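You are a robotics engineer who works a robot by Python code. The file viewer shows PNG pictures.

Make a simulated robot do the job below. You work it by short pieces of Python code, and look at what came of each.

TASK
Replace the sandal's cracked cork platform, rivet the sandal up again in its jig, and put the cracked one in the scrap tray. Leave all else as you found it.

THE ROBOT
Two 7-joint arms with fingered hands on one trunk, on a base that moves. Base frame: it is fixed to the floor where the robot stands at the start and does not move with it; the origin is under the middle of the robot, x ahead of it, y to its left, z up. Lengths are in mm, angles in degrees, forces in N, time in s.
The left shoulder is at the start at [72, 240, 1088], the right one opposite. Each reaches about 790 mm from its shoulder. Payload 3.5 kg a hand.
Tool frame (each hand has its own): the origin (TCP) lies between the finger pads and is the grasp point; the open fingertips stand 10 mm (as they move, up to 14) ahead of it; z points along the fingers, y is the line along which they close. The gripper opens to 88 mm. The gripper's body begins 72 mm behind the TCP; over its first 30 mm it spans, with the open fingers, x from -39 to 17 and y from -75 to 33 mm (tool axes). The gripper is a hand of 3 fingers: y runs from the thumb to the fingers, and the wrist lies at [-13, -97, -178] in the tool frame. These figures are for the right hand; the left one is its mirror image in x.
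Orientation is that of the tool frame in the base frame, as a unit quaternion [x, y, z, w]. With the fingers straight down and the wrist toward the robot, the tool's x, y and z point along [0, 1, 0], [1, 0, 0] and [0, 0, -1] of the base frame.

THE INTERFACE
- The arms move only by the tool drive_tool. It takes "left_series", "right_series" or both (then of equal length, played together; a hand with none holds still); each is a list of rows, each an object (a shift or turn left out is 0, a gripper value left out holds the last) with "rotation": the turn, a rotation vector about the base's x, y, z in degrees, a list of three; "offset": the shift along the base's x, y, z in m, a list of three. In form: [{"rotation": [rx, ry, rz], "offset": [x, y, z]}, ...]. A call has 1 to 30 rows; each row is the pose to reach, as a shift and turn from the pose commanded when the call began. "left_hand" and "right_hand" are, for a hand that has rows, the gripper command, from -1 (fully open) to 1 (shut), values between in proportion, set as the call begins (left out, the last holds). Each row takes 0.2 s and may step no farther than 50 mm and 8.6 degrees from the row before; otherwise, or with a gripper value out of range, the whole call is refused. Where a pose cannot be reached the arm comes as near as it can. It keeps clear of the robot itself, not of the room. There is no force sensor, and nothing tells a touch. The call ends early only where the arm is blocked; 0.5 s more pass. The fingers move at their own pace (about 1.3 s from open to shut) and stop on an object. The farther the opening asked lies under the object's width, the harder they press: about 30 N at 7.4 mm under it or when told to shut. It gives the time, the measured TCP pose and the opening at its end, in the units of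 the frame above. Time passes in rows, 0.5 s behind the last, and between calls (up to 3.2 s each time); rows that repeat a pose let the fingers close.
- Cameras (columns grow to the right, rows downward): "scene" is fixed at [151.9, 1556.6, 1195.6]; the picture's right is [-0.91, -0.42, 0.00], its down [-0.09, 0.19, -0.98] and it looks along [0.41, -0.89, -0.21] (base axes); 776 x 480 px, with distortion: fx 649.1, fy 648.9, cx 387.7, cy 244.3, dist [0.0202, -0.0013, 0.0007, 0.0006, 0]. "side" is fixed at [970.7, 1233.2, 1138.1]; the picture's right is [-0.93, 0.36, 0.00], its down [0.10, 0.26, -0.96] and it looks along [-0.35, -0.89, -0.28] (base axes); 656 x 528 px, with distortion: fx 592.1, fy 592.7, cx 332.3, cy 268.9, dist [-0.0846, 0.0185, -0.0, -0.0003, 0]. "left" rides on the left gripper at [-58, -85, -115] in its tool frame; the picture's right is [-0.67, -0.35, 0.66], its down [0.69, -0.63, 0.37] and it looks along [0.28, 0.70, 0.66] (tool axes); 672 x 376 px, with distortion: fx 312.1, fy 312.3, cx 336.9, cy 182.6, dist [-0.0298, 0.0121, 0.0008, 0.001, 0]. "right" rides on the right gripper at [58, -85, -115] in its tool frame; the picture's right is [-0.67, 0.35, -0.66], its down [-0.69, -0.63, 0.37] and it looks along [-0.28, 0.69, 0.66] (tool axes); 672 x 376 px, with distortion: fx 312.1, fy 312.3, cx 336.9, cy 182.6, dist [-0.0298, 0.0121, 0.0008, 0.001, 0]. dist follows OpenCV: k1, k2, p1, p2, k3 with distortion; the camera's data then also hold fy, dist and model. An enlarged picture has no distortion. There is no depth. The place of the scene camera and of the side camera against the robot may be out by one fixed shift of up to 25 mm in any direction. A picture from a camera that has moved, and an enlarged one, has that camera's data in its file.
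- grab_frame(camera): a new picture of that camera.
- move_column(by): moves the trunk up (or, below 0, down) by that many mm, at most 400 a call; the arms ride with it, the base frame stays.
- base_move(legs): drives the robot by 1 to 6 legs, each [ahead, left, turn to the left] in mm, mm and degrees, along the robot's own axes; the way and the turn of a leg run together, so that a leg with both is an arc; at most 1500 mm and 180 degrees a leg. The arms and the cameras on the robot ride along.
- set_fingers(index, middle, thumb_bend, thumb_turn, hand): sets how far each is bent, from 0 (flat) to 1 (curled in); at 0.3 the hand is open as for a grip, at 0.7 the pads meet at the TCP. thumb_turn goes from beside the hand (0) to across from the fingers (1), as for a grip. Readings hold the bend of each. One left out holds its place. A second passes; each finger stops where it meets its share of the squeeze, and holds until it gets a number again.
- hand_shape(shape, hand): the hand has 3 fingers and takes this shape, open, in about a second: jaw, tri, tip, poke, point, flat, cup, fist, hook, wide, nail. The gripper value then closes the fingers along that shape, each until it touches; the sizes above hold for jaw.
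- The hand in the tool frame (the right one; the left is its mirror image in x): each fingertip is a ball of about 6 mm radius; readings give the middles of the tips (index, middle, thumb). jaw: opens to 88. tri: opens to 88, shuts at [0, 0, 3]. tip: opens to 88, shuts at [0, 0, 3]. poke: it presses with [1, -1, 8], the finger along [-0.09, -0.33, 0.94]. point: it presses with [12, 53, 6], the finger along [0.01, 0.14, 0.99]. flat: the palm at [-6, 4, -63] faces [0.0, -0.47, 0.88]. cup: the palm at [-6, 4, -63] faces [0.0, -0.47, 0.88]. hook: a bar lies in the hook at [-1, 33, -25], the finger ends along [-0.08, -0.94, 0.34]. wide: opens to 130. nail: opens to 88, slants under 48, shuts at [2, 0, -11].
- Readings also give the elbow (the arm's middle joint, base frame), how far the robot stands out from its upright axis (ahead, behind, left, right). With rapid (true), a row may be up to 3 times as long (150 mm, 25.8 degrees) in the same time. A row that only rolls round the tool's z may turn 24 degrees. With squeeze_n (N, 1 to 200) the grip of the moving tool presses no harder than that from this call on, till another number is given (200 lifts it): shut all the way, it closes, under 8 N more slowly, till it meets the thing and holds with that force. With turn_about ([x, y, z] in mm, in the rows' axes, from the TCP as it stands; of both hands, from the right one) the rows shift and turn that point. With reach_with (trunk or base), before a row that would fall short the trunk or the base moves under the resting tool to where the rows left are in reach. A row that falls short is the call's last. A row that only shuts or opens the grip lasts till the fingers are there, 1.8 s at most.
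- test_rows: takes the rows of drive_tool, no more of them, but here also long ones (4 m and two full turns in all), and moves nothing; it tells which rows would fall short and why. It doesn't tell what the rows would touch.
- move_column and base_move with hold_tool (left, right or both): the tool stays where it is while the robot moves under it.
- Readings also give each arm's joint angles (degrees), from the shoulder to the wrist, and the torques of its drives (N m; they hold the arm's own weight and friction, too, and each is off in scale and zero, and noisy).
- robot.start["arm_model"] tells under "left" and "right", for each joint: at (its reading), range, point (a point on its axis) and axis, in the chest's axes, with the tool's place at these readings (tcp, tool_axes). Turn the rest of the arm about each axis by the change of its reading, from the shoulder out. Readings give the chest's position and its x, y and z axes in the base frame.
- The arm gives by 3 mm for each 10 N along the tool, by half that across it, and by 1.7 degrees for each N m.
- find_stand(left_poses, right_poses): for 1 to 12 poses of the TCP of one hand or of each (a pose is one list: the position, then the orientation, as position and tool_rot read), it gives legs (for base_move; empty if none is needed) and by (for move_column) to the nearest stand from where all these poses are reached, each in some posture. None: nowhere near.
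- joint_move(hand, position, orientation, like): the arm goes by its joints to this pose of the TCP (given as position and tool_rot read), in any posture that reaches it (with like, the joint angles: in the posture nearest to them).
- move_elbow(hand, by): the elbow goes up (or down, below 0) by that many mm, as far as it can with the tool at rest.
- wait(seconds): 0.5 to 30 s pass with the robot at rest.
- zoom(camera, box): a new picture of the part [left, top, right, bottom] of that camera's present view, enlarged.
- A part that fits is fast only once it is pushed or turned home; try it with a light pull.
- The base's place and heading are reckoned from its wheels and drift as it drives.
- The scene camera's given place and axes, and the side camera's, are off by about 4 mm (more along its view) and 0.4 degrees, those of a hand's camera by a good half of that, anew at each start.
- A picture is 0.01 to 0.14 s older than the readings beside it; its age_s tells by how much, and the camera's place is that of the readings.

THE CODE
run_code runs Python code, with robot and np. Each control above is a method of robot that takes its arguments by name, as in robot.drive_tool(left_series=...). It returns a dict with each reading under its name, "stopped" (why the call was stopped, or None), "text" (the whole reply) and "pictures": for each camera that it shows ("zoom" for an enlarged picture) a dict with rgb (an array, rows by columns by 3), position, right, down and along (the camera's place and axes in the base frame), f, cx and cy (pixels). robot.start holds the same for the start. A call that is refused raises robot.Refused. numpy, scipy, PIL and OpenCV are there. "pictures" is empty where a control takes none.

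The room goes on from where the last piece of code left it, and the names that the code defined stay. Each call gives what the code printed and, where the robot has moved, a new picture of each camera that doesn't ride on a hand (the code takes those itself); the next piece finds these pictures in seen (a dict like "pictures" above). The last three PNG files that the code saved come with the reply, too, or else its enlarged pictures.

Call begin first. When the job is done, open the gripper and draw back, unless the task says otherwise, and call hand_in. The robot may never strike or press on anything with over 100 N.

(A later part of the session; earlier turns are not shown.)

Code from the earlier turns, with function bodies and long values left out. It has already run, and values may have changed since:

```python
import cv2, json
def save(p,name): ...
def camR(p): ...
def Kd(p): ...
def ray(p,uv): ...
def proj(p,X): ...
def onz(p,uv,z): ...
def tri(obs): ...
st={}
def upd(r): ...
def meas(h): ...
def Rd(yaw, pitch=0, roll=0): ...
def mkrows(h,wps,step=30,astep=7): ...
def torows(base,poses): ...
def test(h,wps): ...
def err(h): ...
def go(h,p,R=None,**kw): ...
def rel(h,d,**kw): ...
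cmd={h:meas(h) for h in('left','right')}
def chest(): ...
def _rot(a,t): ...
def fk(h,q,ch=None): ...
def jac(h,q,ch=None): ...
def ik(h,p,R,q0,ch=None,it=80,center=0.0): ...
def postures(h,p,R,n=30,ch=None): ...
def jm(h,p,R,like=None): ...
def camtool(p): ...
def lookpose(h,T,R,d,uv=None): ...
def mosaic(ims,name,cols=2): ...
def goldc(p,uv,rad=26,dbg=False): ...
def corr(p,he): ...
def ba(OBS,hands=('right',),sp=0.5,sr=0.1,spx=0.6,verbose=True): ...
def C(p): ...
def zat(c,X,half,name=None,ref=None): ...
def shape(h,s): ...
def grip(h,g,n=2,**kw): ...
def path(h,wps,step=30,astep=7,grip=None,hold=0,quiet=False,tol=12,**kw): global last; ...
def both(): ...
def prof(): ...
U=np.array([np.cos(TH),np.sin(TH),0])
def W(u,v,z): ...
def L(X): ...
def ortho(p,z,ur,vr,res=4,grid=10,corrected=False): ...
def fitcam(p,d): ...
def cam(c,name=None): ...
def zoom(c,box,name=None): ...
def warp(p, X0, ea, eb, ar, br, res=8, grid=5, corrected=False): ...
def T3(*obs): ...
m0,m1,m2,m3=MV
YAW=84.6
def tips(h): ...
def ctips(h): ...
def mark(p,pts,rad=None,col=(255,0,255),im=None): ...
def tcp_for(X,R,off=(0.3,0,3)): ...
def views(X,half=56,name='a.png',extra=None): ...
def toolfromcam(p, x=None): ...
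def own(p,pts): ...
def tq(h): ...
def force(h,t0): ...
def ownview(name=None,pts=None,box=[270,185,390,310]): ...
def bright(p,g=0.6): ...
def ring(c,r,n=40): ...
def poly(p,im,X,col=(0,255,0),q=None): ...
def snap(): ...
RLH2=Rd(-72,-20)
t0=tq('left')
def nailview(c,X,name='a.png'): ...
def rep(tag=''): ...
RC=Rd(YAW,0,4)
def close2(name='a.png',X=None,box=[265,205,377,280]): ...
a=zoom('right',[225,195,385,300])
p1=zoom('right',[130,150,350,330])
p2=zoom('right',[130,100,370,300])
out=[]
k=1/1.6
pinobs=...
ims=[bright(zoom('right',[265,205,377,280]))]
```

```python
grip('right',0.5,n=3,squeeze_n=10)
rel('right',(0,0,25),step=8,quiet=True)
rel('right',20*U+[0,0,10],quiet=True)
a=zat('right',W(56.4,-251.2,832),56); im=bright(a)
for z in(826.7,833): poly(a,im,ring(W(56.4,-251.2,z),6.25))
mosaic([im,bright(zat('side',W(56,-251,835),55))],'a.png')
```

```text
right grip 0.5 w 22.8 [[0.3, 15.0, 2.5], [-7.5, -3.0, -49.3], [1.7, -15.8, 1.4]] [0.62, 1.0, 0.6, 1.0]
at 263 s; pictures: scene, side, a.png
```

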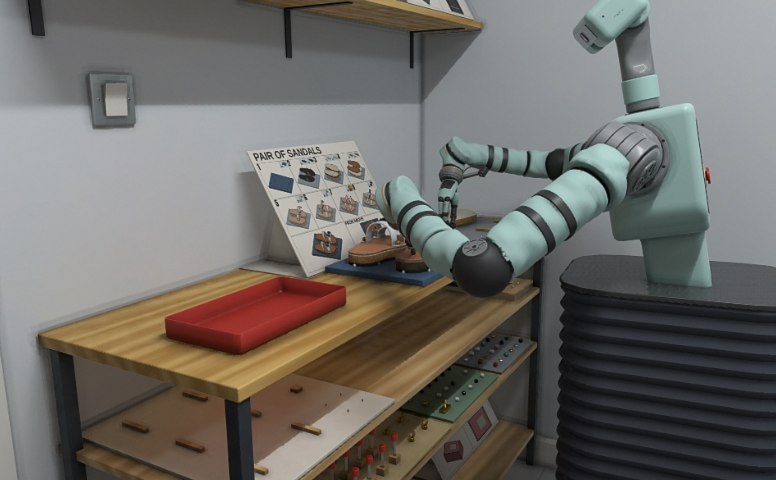

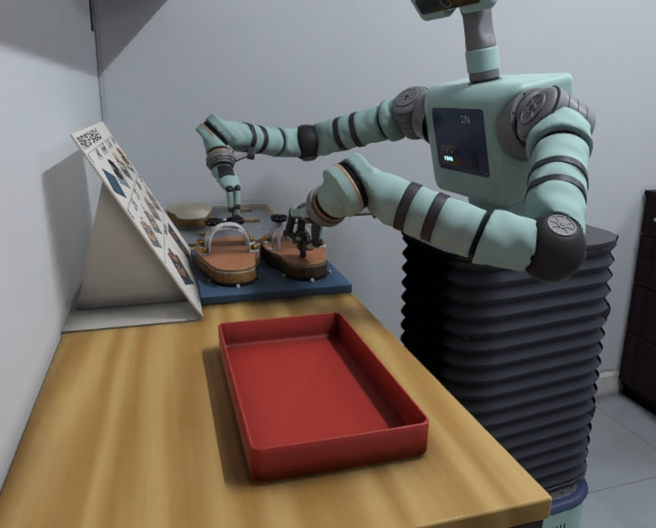

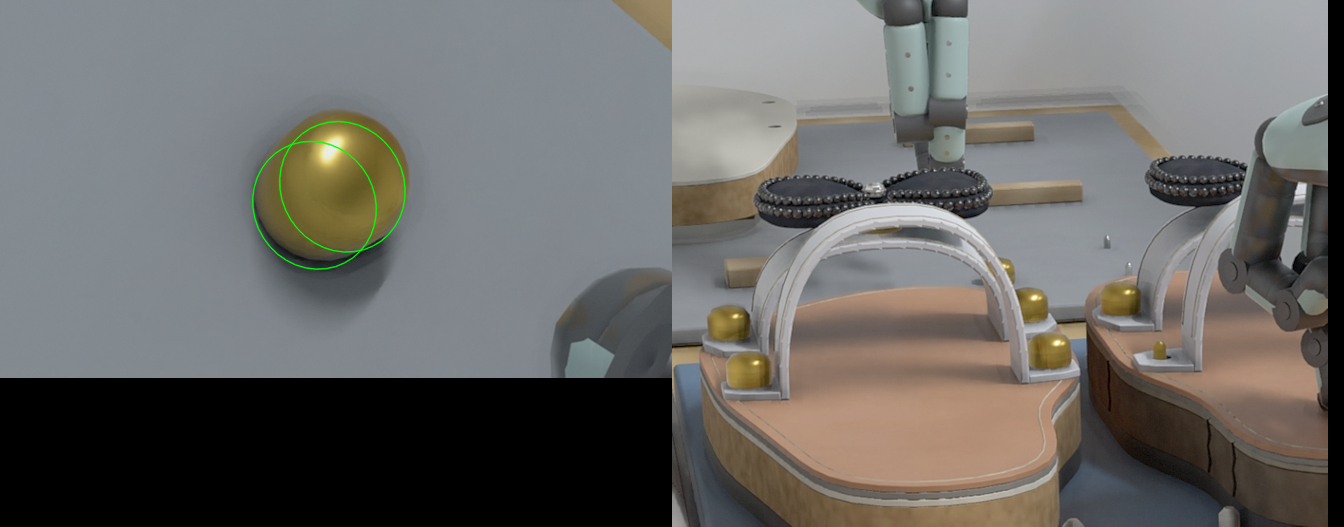

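```python
go('right',W(60,-150,960),RC,quiet=True)
shape('right','nail'); grip('right',0.58,n=4,squeeze_n=20)
RD=Rd(YAW,0,5); NO=(2.2,-0.7,-3.7)
path('right',[(tcp_for(W(50,-30,940),RD,NO),RD),(tcp_for(W(47,-30,895),RD,NO),RD)],step=15,quiet=True)
go('right',tcp_for(W(46.3,-30,880),RD,NO),RD,step=8,hold=1,quiet=True); tr0=tq('right'); rep()
a=zoom('right',[255,185,395,300]); s=zat('side',W(46,-30,880),55)
mosaic([bright(a),bright(s)],'a.png')
```

```text
nail [[-0.3, 49.7, 2.3], [-9.0, -4.0, -40.1], [-0.1, -49.5, 0.9]] 76.2 [0.32, 0.93, 0.35, 0.98]
right grip 0.58 w 17.8 [[1.5, 15.7, -11.7], [-8.2, -2.9, -40.4], [0.6, -15.3, -11.7]] [0.72, 0.93, 0.5, 1.0]
 [ 48.17 -29.3  876.12] [-0.22 -0.93 -2.62] 17.8 [  1.5  15.7 -11.7] [  0.6 -15.3 -11.7] F [-0. -0. -0.] FL 11.6
at 272 s; pictures: scene, side, a.png
```

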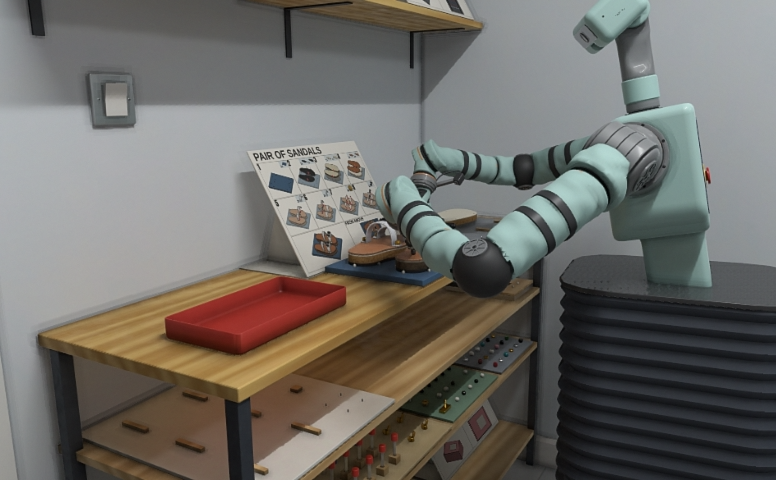

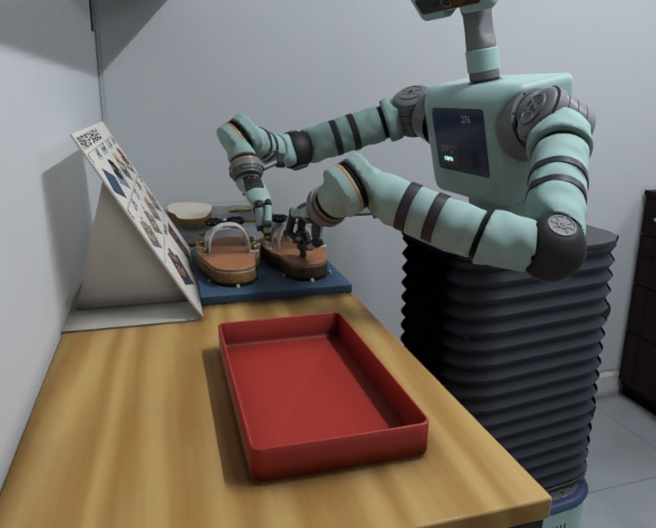

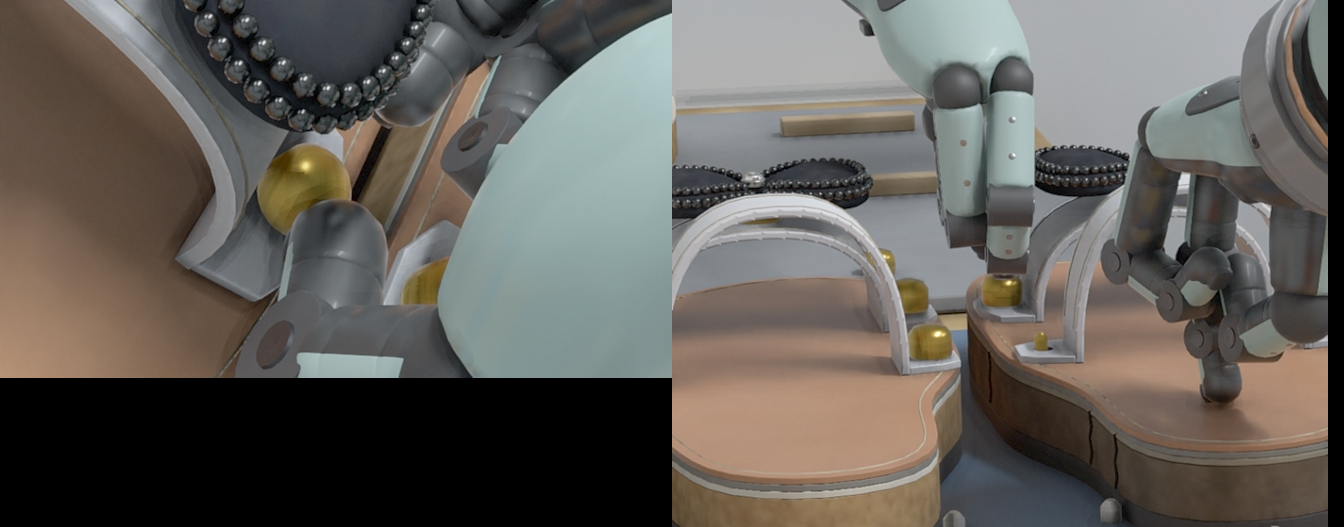

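```python
def holdat(u,v,R,depth=9):
    global t0
    p=L(cmd['left'][0]); go('left',W(p[0],p[1],max(p[2],882)),None,step=6,quiet=True)
    go('left',tcp_for(W(u,v,880),R,(-2,0,3)),R,step=10,quiet=True)
    go('left',tcp_for(W(u,v,874),R,(-2,0,3)),R,step=6,quiet=True); t0=tq('left')
    go('left',tcp_for(W(u,v,869.5-depth),R,(-2,0,3)),R,step=3,quiet=True)
    print('hold',err('left')[0],force('left',t0),st['left_fingertips'][0],L(tips('left')[0]))
holdat(14,70,RLH2,depth=11)
mosaic([bright(zat('side',W(20,30,880),55)),bright(cam('left'))],'a.png')
```

```text
hold [ 0.46  1.1  10.18] [ 0.53  2.33 22.03] [-2.3, 0.5, 3.5] [ 14.34  70.42 868.4 ]
at 277 s; pictures: scene, side, a.png
```

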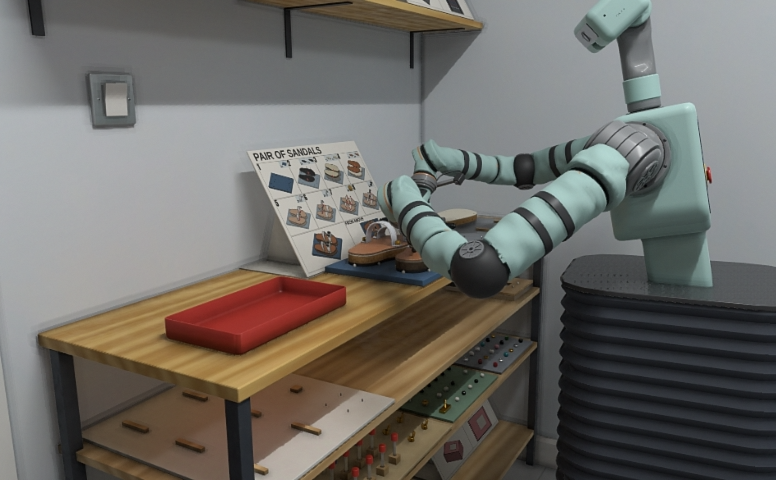

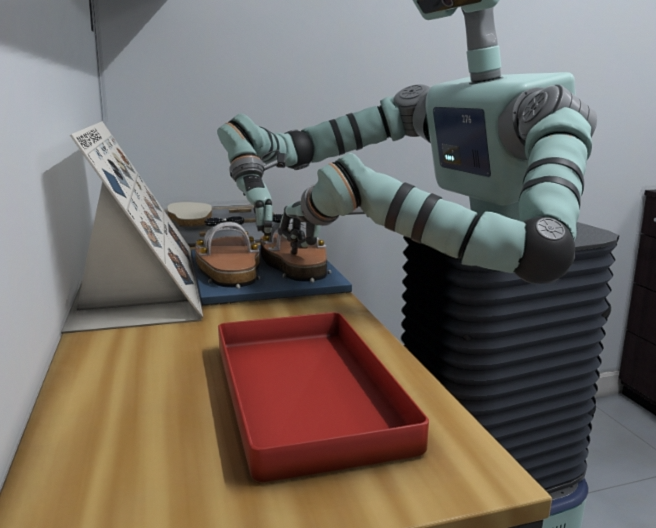

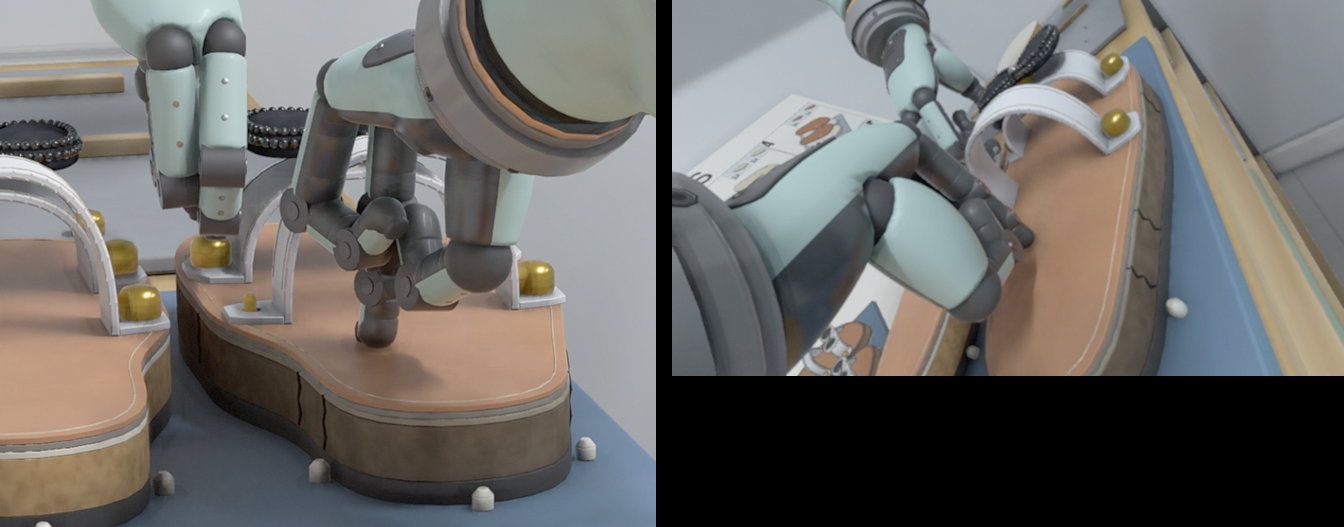

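```python
XD=W(46,-30,878)
def close2(name='a.png',X=None,box=[275,195,387,270]):
    X=W(44,30,878) if X is None else X
    a=zoom('right',box); s=zat('side',X,55)
    o=[bright(a),cv2.resize(bright(s)[170:360,200:470],None,fx=2,fy=2,interpolation=cv2.INTER_CUBIC)]
    mosaic(o,name); return o
go('right',tcp_for(W(46.3,-30,869),RD,NO),RD,step=4,quiet=True); tr0=tq('right')
go('right',tcp_for(W(46.3,-30,865.3),RD,NO),RD,step=2,quiet=True); rep()
grip('right',0.9,n=8,squeeze_n=20); rep(); ims=close2(X=XD)
for dz in (3,2,1.5):
    rel('right',(0,0,dz),quiet=True); rep(); ims+=close2(X=XD)
    ft=np.array(st['right_fingertips'])
    if ft[0,1]-ft[2,1]<18: break
mosaic(ims,'a.png')
```

```text
[ 48.17 -29.3  861.42] [-0.12 -0.53  0.78] 18.7 [  1.5  15.7 -11.7] [  0.6 -15.3 -11.7] F [-0.56  0.1   1.96] FL 23.4
right grip 0.9 w 7.7 [[3.3, 9.3, -11.4], [-7.7, -1.6, -48.9], [1.8, -10.8, -11.8]] [0.74, 1.0, 0.5, 1.0]
 [ 48.17 -29.3  861.42] [ 0.48 -0.03  1.48] 7.7 [  3.3   9.3 -11.4] [  1.8 -10.8 -11.8] F [ 1.97 -0.85  1.2 ] FL 22.6
 [ 48.17 -29.3  864.42] [ 1.88 -0.23 -0.92] 6.5 [  5.    9.  -10.3] [  1.7 -11.  -11.2] F [ 2.98  0.3  -3.  ] FL 24.5
 [ 48.17 -29.3  866.42] [ 0.08 -0.13 -0.82] 5.8 [ 2.9  9.8 -9.2] [  1.9 -10.2 -11. ] F [ 0.84  0.37 -4.05] FL 22.9
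 [ 48.17 -29.3  867.92] [ 0.98 -0.63 -0.82] 5.8 [ 2.1  9.8 -9.7] [  2.5  -9.6 -11.6] F [ 0.61  2.71 -3.3 ] FL 22.3
at 283 s; pictures: scene, side, a.png
```

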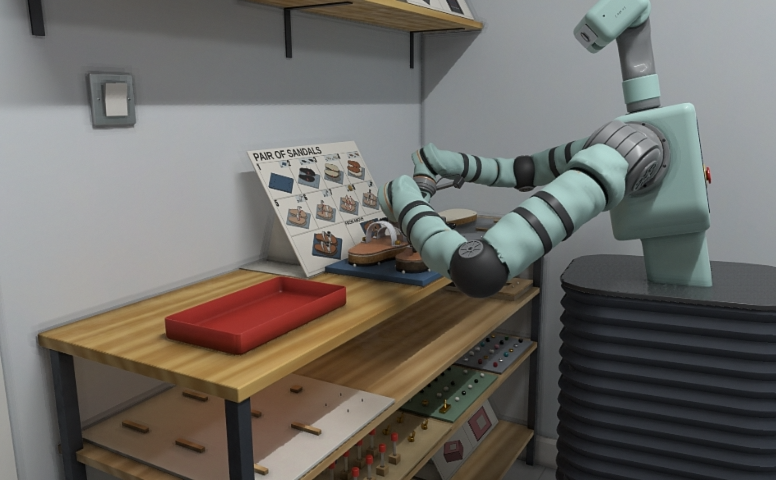

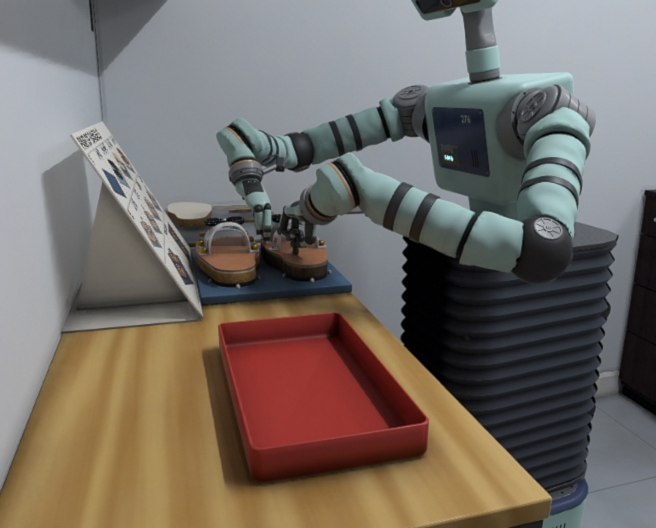

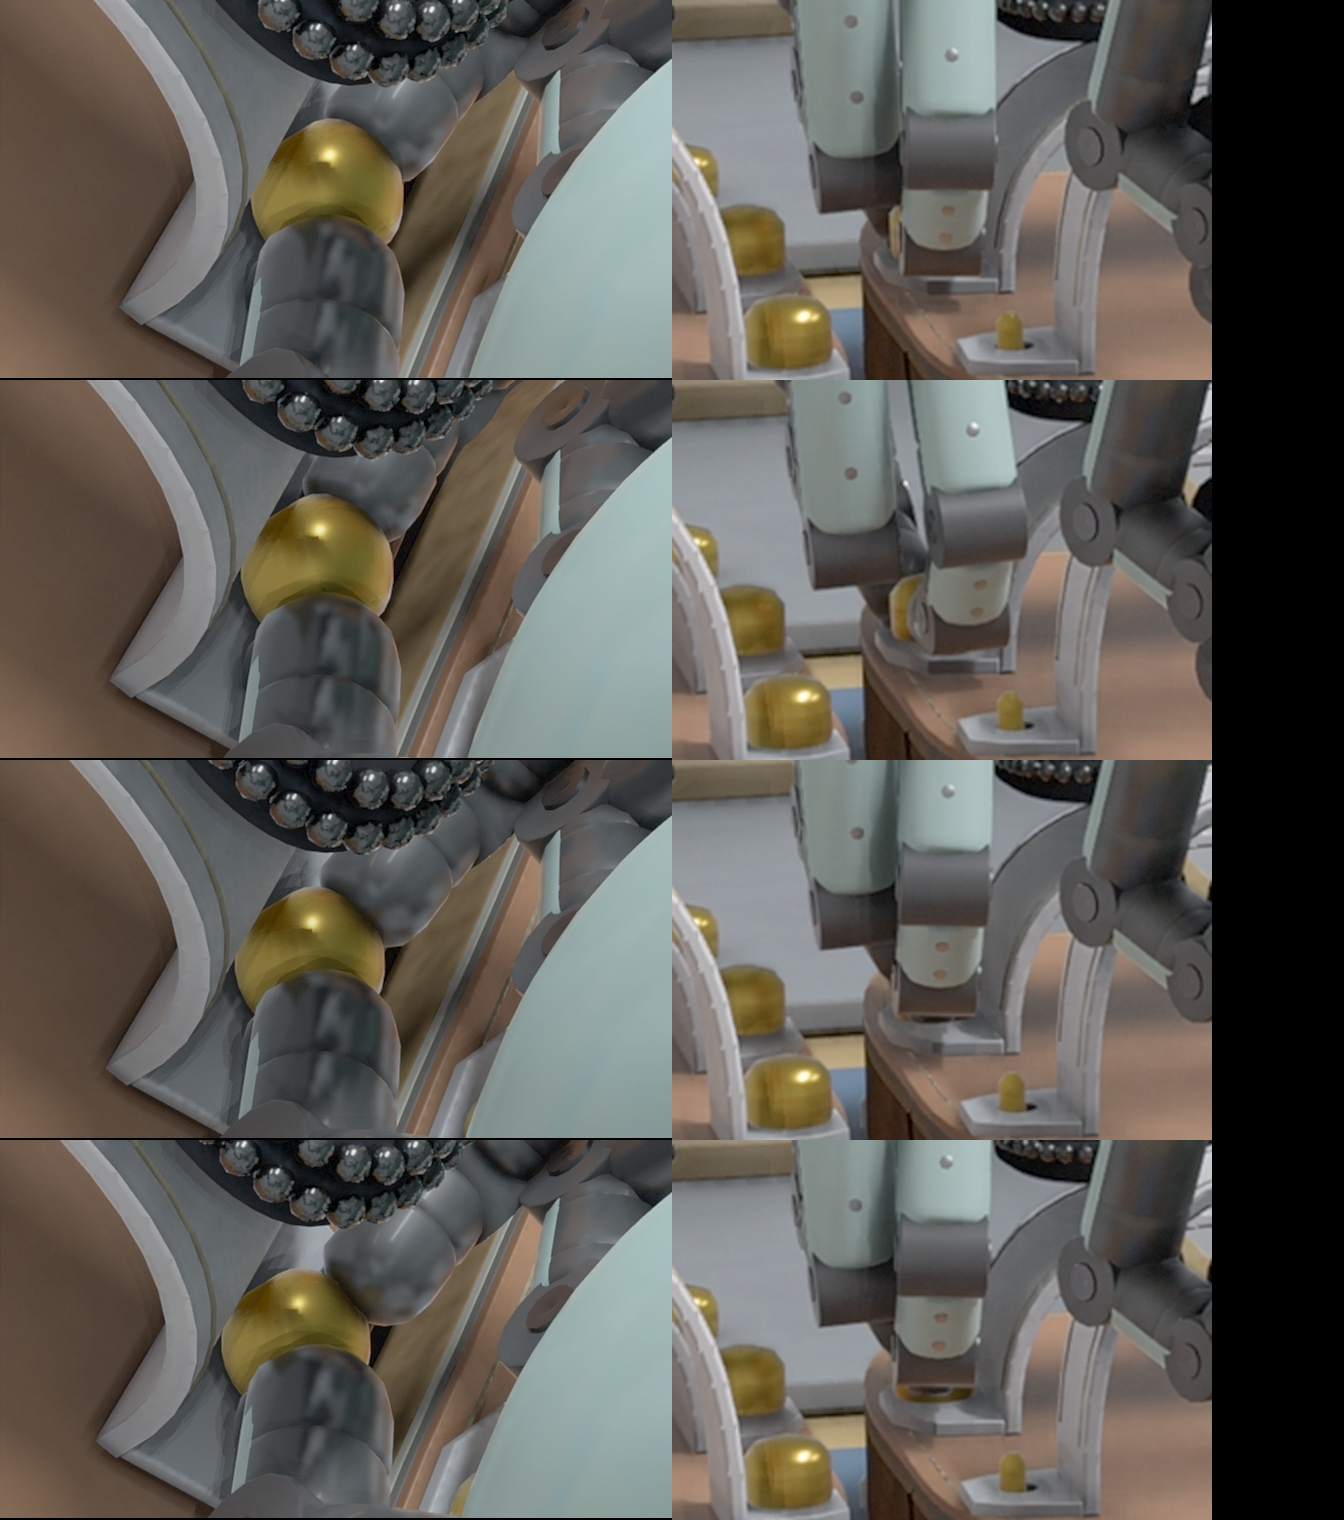

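```python
grip('right',0.6,n=3,squeeze_n=30)
go('right',tcp_for(W(46.8,-30,869),RD,NO),RD,step=4,quiet=True); tr0=tq('right')
go('right',tcp_for(W(46.8,-30,865),RD,NO),RD,step=2,quiet=True); rep()
grip('right',0.97,n=3,squeeze_n=30); rep(); ims=close2(X=XD)
Fp=0
for dz in (4.5,1.3,1.3):
    rel('right',(0,0,dz),quiet=True); rep(); ims+=close2(X=XD)
    ft=np.array(st['right_fingertips']); F=force('right',tr0)[2]
    if ft[0,1]-ft[2,1]<18 or F>Fp+2.5: break
    Fp=F
mosaic(ims,'a.png')
```

```text
right grip 0.6 w 18.5 [[2.3, 14.8, -9.6], [-8.4, -2.3, -40.2], [2.5, -16.0, -11.2]] [0.71, 0.93, 0.5, 1.0]
 [ 48.67 -29.3  861.12] [0.18 0.92 1.18] 18.7 [  2.   14.9 -10.8] [  2.5 -16.  -11.2] F [-0.65 -0.81  2.61] FL 18.9
right grip 0.97 w 9.5 [[3.1, 9.0, -11.0], [-8.5, -3.5, -41.8], [2.1, -12.3, -13.3]] [0.74, 0.95, 0.5, 1.0]
 [ 48.67 -29.3  861.12] [0.48 1.42 0.38] 9.5 [  3.1   9.  -11. ] [  2.1 -12.3 -13.3] F [0.79 1.14 0.04] FL 19.6
 [ 48.67 -29.3  865.62] [-0.42  2.12 -2.62] 7.2 [  3.7   7.7 -10.7] [  1.7 -12.4 -13.1] F [ 1.64  0.54 -5.99] FL 18.8
 [ 48.67 -29.3  866.92] [ 0.68  1.62 -1.72] 2.7 [ 3.3  8.4 -9.1] [  1.3 -11.9 -10.8] F [-0.97 -3.94 -4.99] FL 20.1
 [ 48.67 -29.3  868.22] [-0.02  1.22 -0.12] 0.0 [ 2.6  4.2 -9.2] [  2.3 -10.3 -10.9] F [ 0.62 -5.96 -1.39] FL 18.7
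at 290 s; pictures: scene, side, a.png
```

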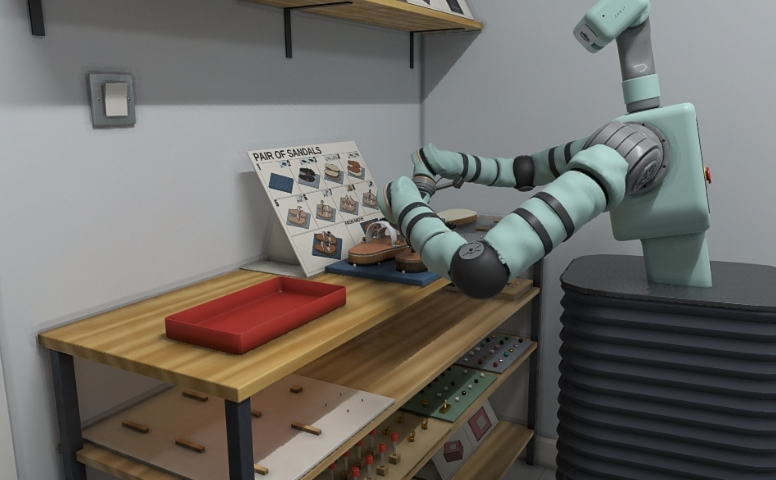

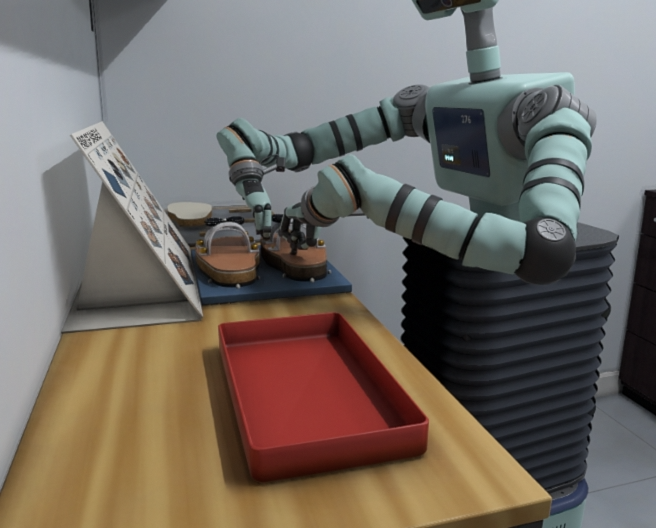

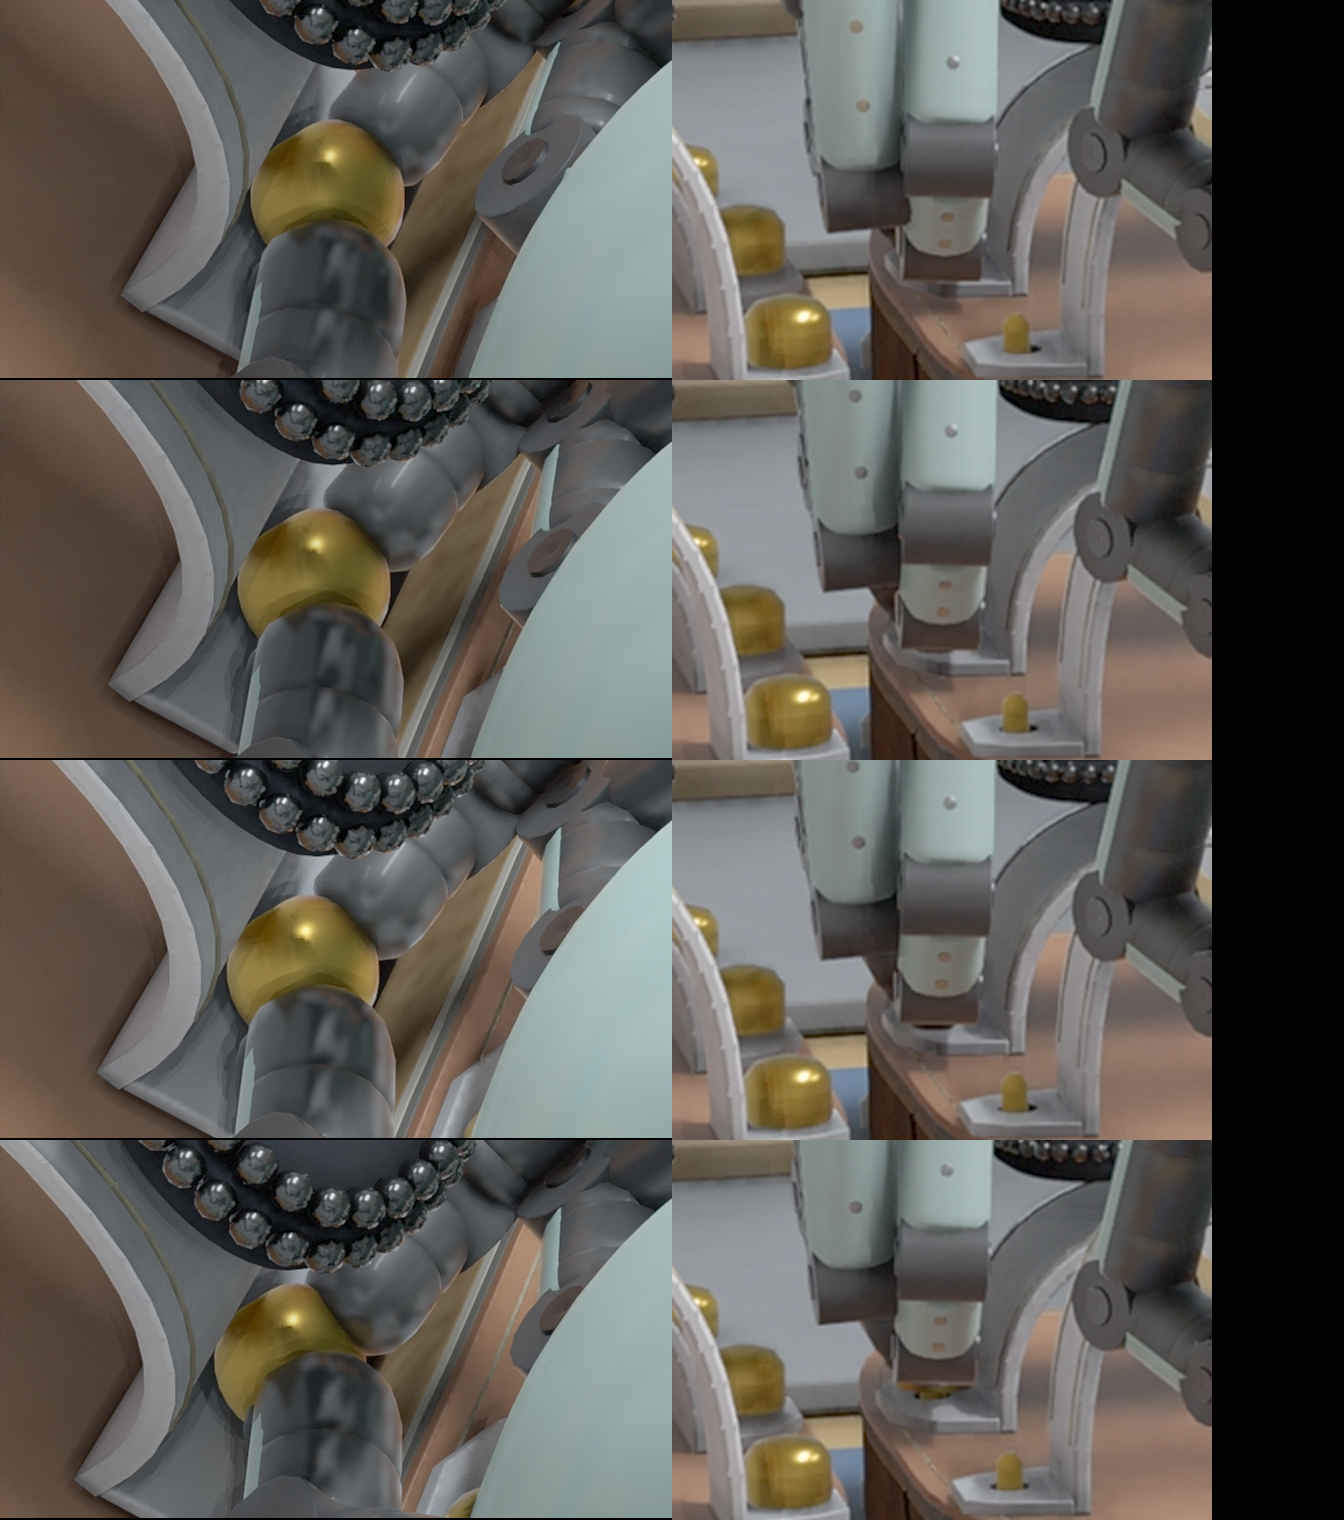

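```python
grip('right',0.66,n=4,squeeze_n=30); rep(); ims=close2(X=XD); mosaic(ims,'a.png')
```

```text
right grip 0.66 w 15.7 [[1.7, 13.7, -9.7], [-7.3, -3.2, -40.2], [2.2, -13.7, -11.9]] [0.72, 0.93, 0.5, 1.0]
 [ 48.67 -29.3  868.22] [ 0.68 -0.28 -0.82] 15.7 [ 1.7 13.7 -9.7] [  2.2 -13.7 -11.9] F [-0.74 -0.63  0.35] FL 19.5
at 293 s; pictures: scene, side, a.png
```

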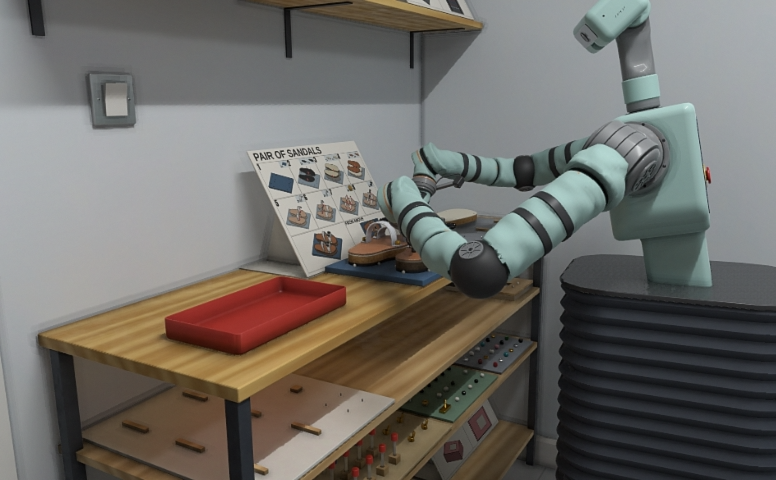

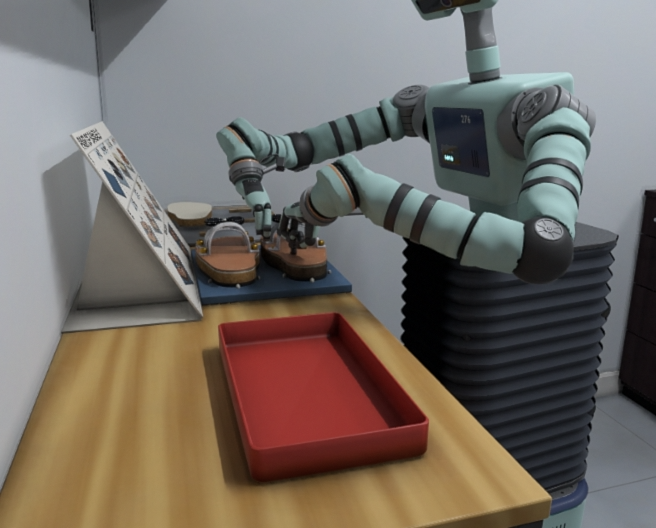

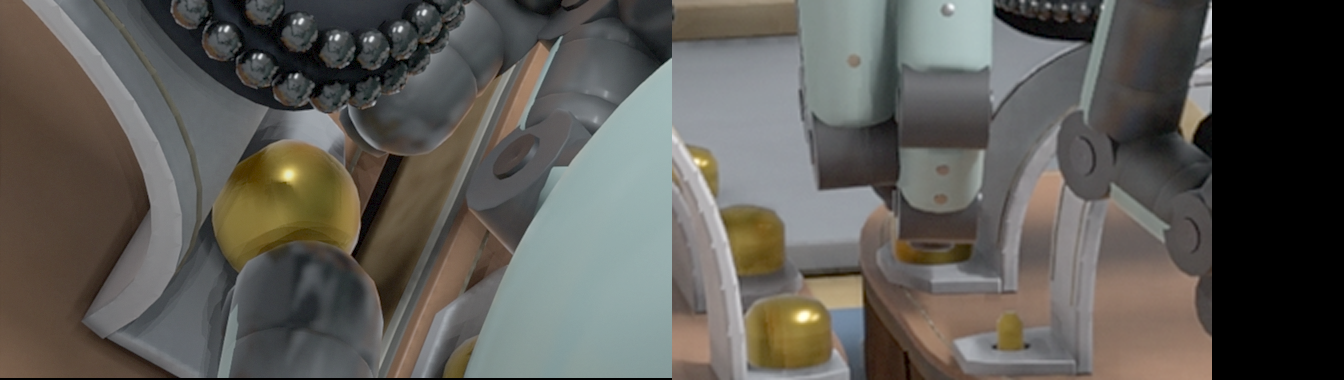

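```python
path('right',[(cmd['right'][0]+[0,0,25],None),(cmd['right'][0]+6*U+[0,0,85],None)],step=12,quiet=True)
shape('right','tip'); grip('right',0.5,n=4,squeeze_n=10)
def findcap(X,c='right'):
    a=zat(c,X,56); uv=proj(C(a),X)[0]
    g,rr,im=goldc(a,uv,rad=110,dbg=True); return L(onz(C(a),g,X[2])),rr,a
RD=Rd(YAW,0,6)
go('right',tcp_for(W(62,-30,915),RD),RD,hold=1,quiet=True)
x,rr,a=findcap(W(46,-30,871.8)); print(x,rr); save(bright(a),'b.png')
go('right',tcp_for(W(46.3,-29.7,895),RD),RD,quiet=True,step=12)
go('right',tcp_for(W(46.3,-29.7,880),RD),RD,step=8,quiet=True); tr0=tq('right')
go('right',tcp_for(W(46.3,-29.7,872.8),RD),RD,step=3,quiet=True); rep(); ims=close2(X=XD,box=[265,205,377,280])
grip('right',0.86,n=4,squeeze_n=6); rep(); ims+=close2(X=XD,box=[265,205,377,280])
for dz in(2,2):
    rel('right',(0,0,dz),step=1,quiet=True); rep()
ims+=close2(X=XD,box=[265,205,377,280]); mosaic(ims,'a.png')
```

```text
tip [[0.0, 47.4, 1.7], [-7.3, -3.2, -40.2], [1.3, -49.2, 2.3]] 78.2 [0.32, 0.93, 0.33, 0.97]
right grip 0.5 w 21.4 [[0.1, 17.3, 3.8], [-7.0, -2.9, -39.1], [0.1, -16.9, 2.1]] [0.59, 0.93, 0.6, 1.0]
[ 45.39 -30.49 871.8 ] 68.9366171327011
 [ 46.91 -29.7  875.75] [-0.73  0.85  0.55] 21.4 [ 0.1 17.3  3.8] [  0.1 -16.9   2.1] F [-1.82 -1.72  2.17] FL 20.1
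right grip 0.86 w 14.6 [[0.2, 13.9, 3.9], [-7.3, -3.5, -45.5], [0.3, -15.9, 3.2]] [0.62, 0.97, 0.63, 1.0]
 [ 46.91 -29.7  875.75] [-0.73  1.05  1.05] 14.6 [ 0.2 13.9  3.9] [  0.3 -15.9   3.2] F [-0.9  -0.05  2.59] FL 18.9
 [ 46.91 -29.7  877.75] [ 0.17 -0.65  0.35] 14.2 [ 0.2 13.9  3.9] [  0.3 -15.9   3.2] F [ 0.34  0.73 -0.22] FL 19.1
 [ 46.91 -29.7  879.75] [-0.33  1.15  0.05] 13.9 [ 0.2 13.9  3.9] [  0.3 -15.9   3.2] F [ 0.25  0.53 -0.61] FL 19.4
at 306 s; pictures: scene, side, b.png, a.png
```

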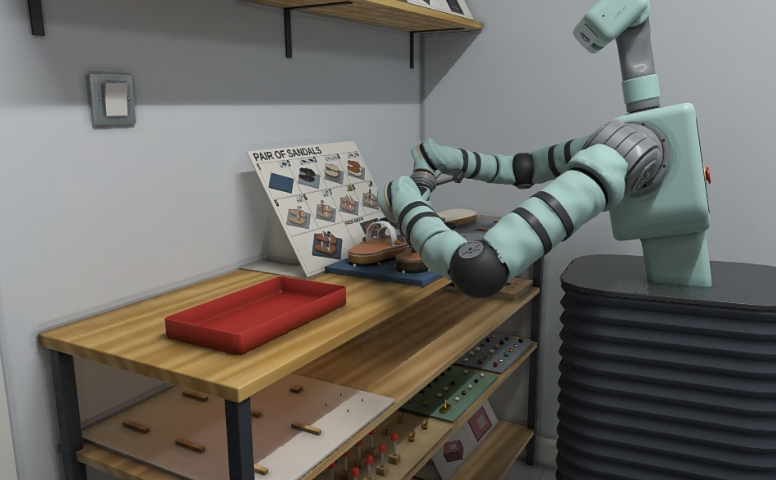

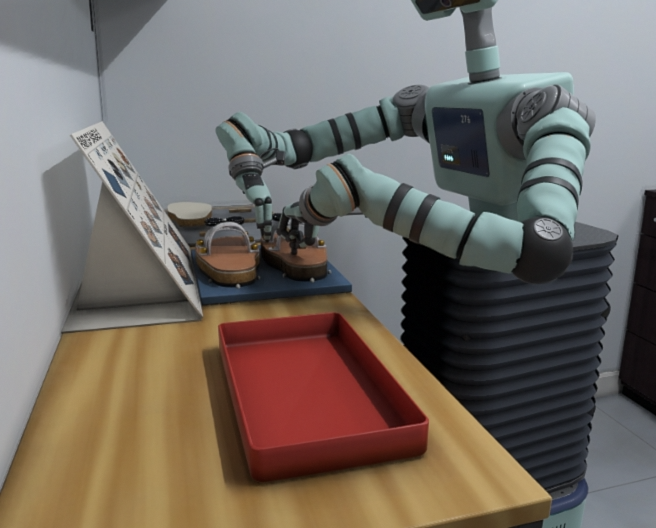

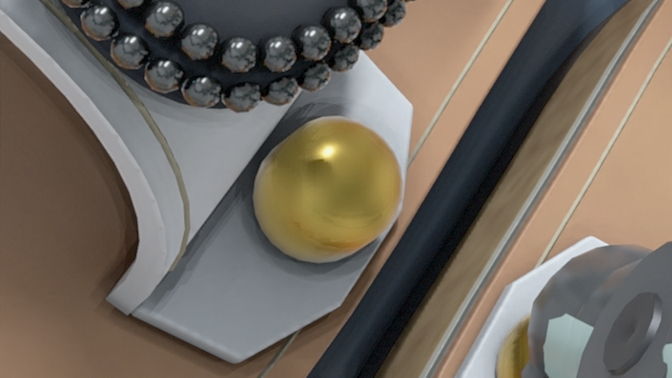

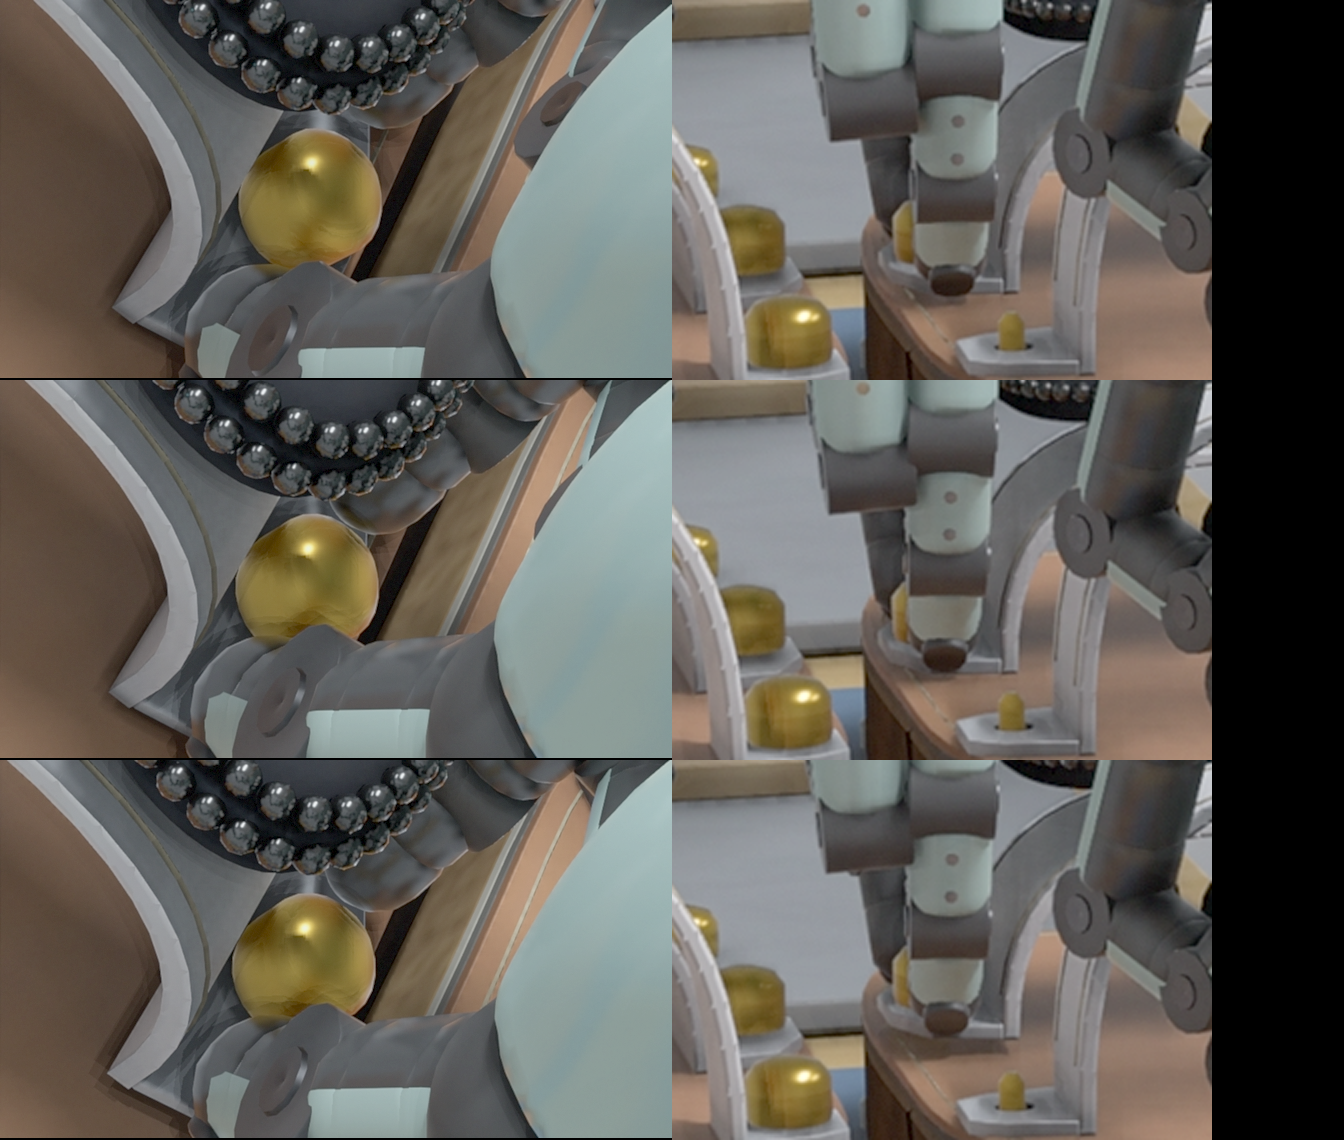

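```python
rel('right',(0,0,-3.5),step=1,quiet=True); grip('right',0.5,n=3,squeeze_n=10)
go('right',tcp_for(W(46.1,-29.7,875.5),RD),RD,step=2,quiet=True)
grip('right',0.68,n=3,squeeze_n=6); tr0=tq('right')
go('right',tcp_for(W(46.1,-29.7,873.0),RD),RD,step=1.5,quiet=True); rep(); ims=close2(X=XD,box=[265,205,377,280])
grip('right',0.86,n=4,squeeze_n=6); rep(); ims+=close2(X=XD,box=[265,205,377,280])
for dz in(2,2):
    rel('right',(0,0,dz),step=1,quiet=True); rep()
ims+=close2(X=XD,box=[265,205,377,280]); mosaic(ims,'a.png')
```

```text
right grip 0.5 w 21.2 [[0.2, 17.7, 4.0], [-7.9, -2.5, -39.7], [0.5, -17.4, 2.1]] [0.59, 0.93, 0.6, 1.0]
right grip 0.68 w 15.3 [[0.2, 12.1, 2.8], [-6.5, -2.7, -38.7], [0.5, -14.4, 2.0]] [0.64, 0.93, 0.63, 1.0]
 [ 46.71 -29.7  875.95] [-0.24  0.43  1.95] 15.9 [ 0.2 12.1  2.8] [  0.5 -14.4   2. ] F [-0.6  -1.23  1.92] FL 19.3
right grip 0.86 w 12.4 [[1.2, 10.3, 2.9], [-7.4, -2.9, -47.7], [-0.7, -11.0, 1.9]] [0.67, 0.99, 0.64, 1.0]
 [ 46.71 -29.7  875.95] [-0.14  0.33  1.65] 12.4 [ 1.2 10.3  2.9] [ -0.7 -11.    1.9] F [0.64 0.04 1.37] FL 19.5
 [ 46.71 -29.7  877.95] [0.26 1.53 0.75] 12.6 [0.9 7.7 2.3] [-0.5 -9.3  0.8] F [0.96 0.85 1.45] FL 19.0
 [ 46.71 -29.7  879.95] [1.56 0.83 0.15] 12.8 [0.9 7.7 2.3] [ 0.9 -7.8  0.9] F [ 0.83  2.12 -1.59] FL 18.9
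at 314 s; pictures: scene, side, a.png
```

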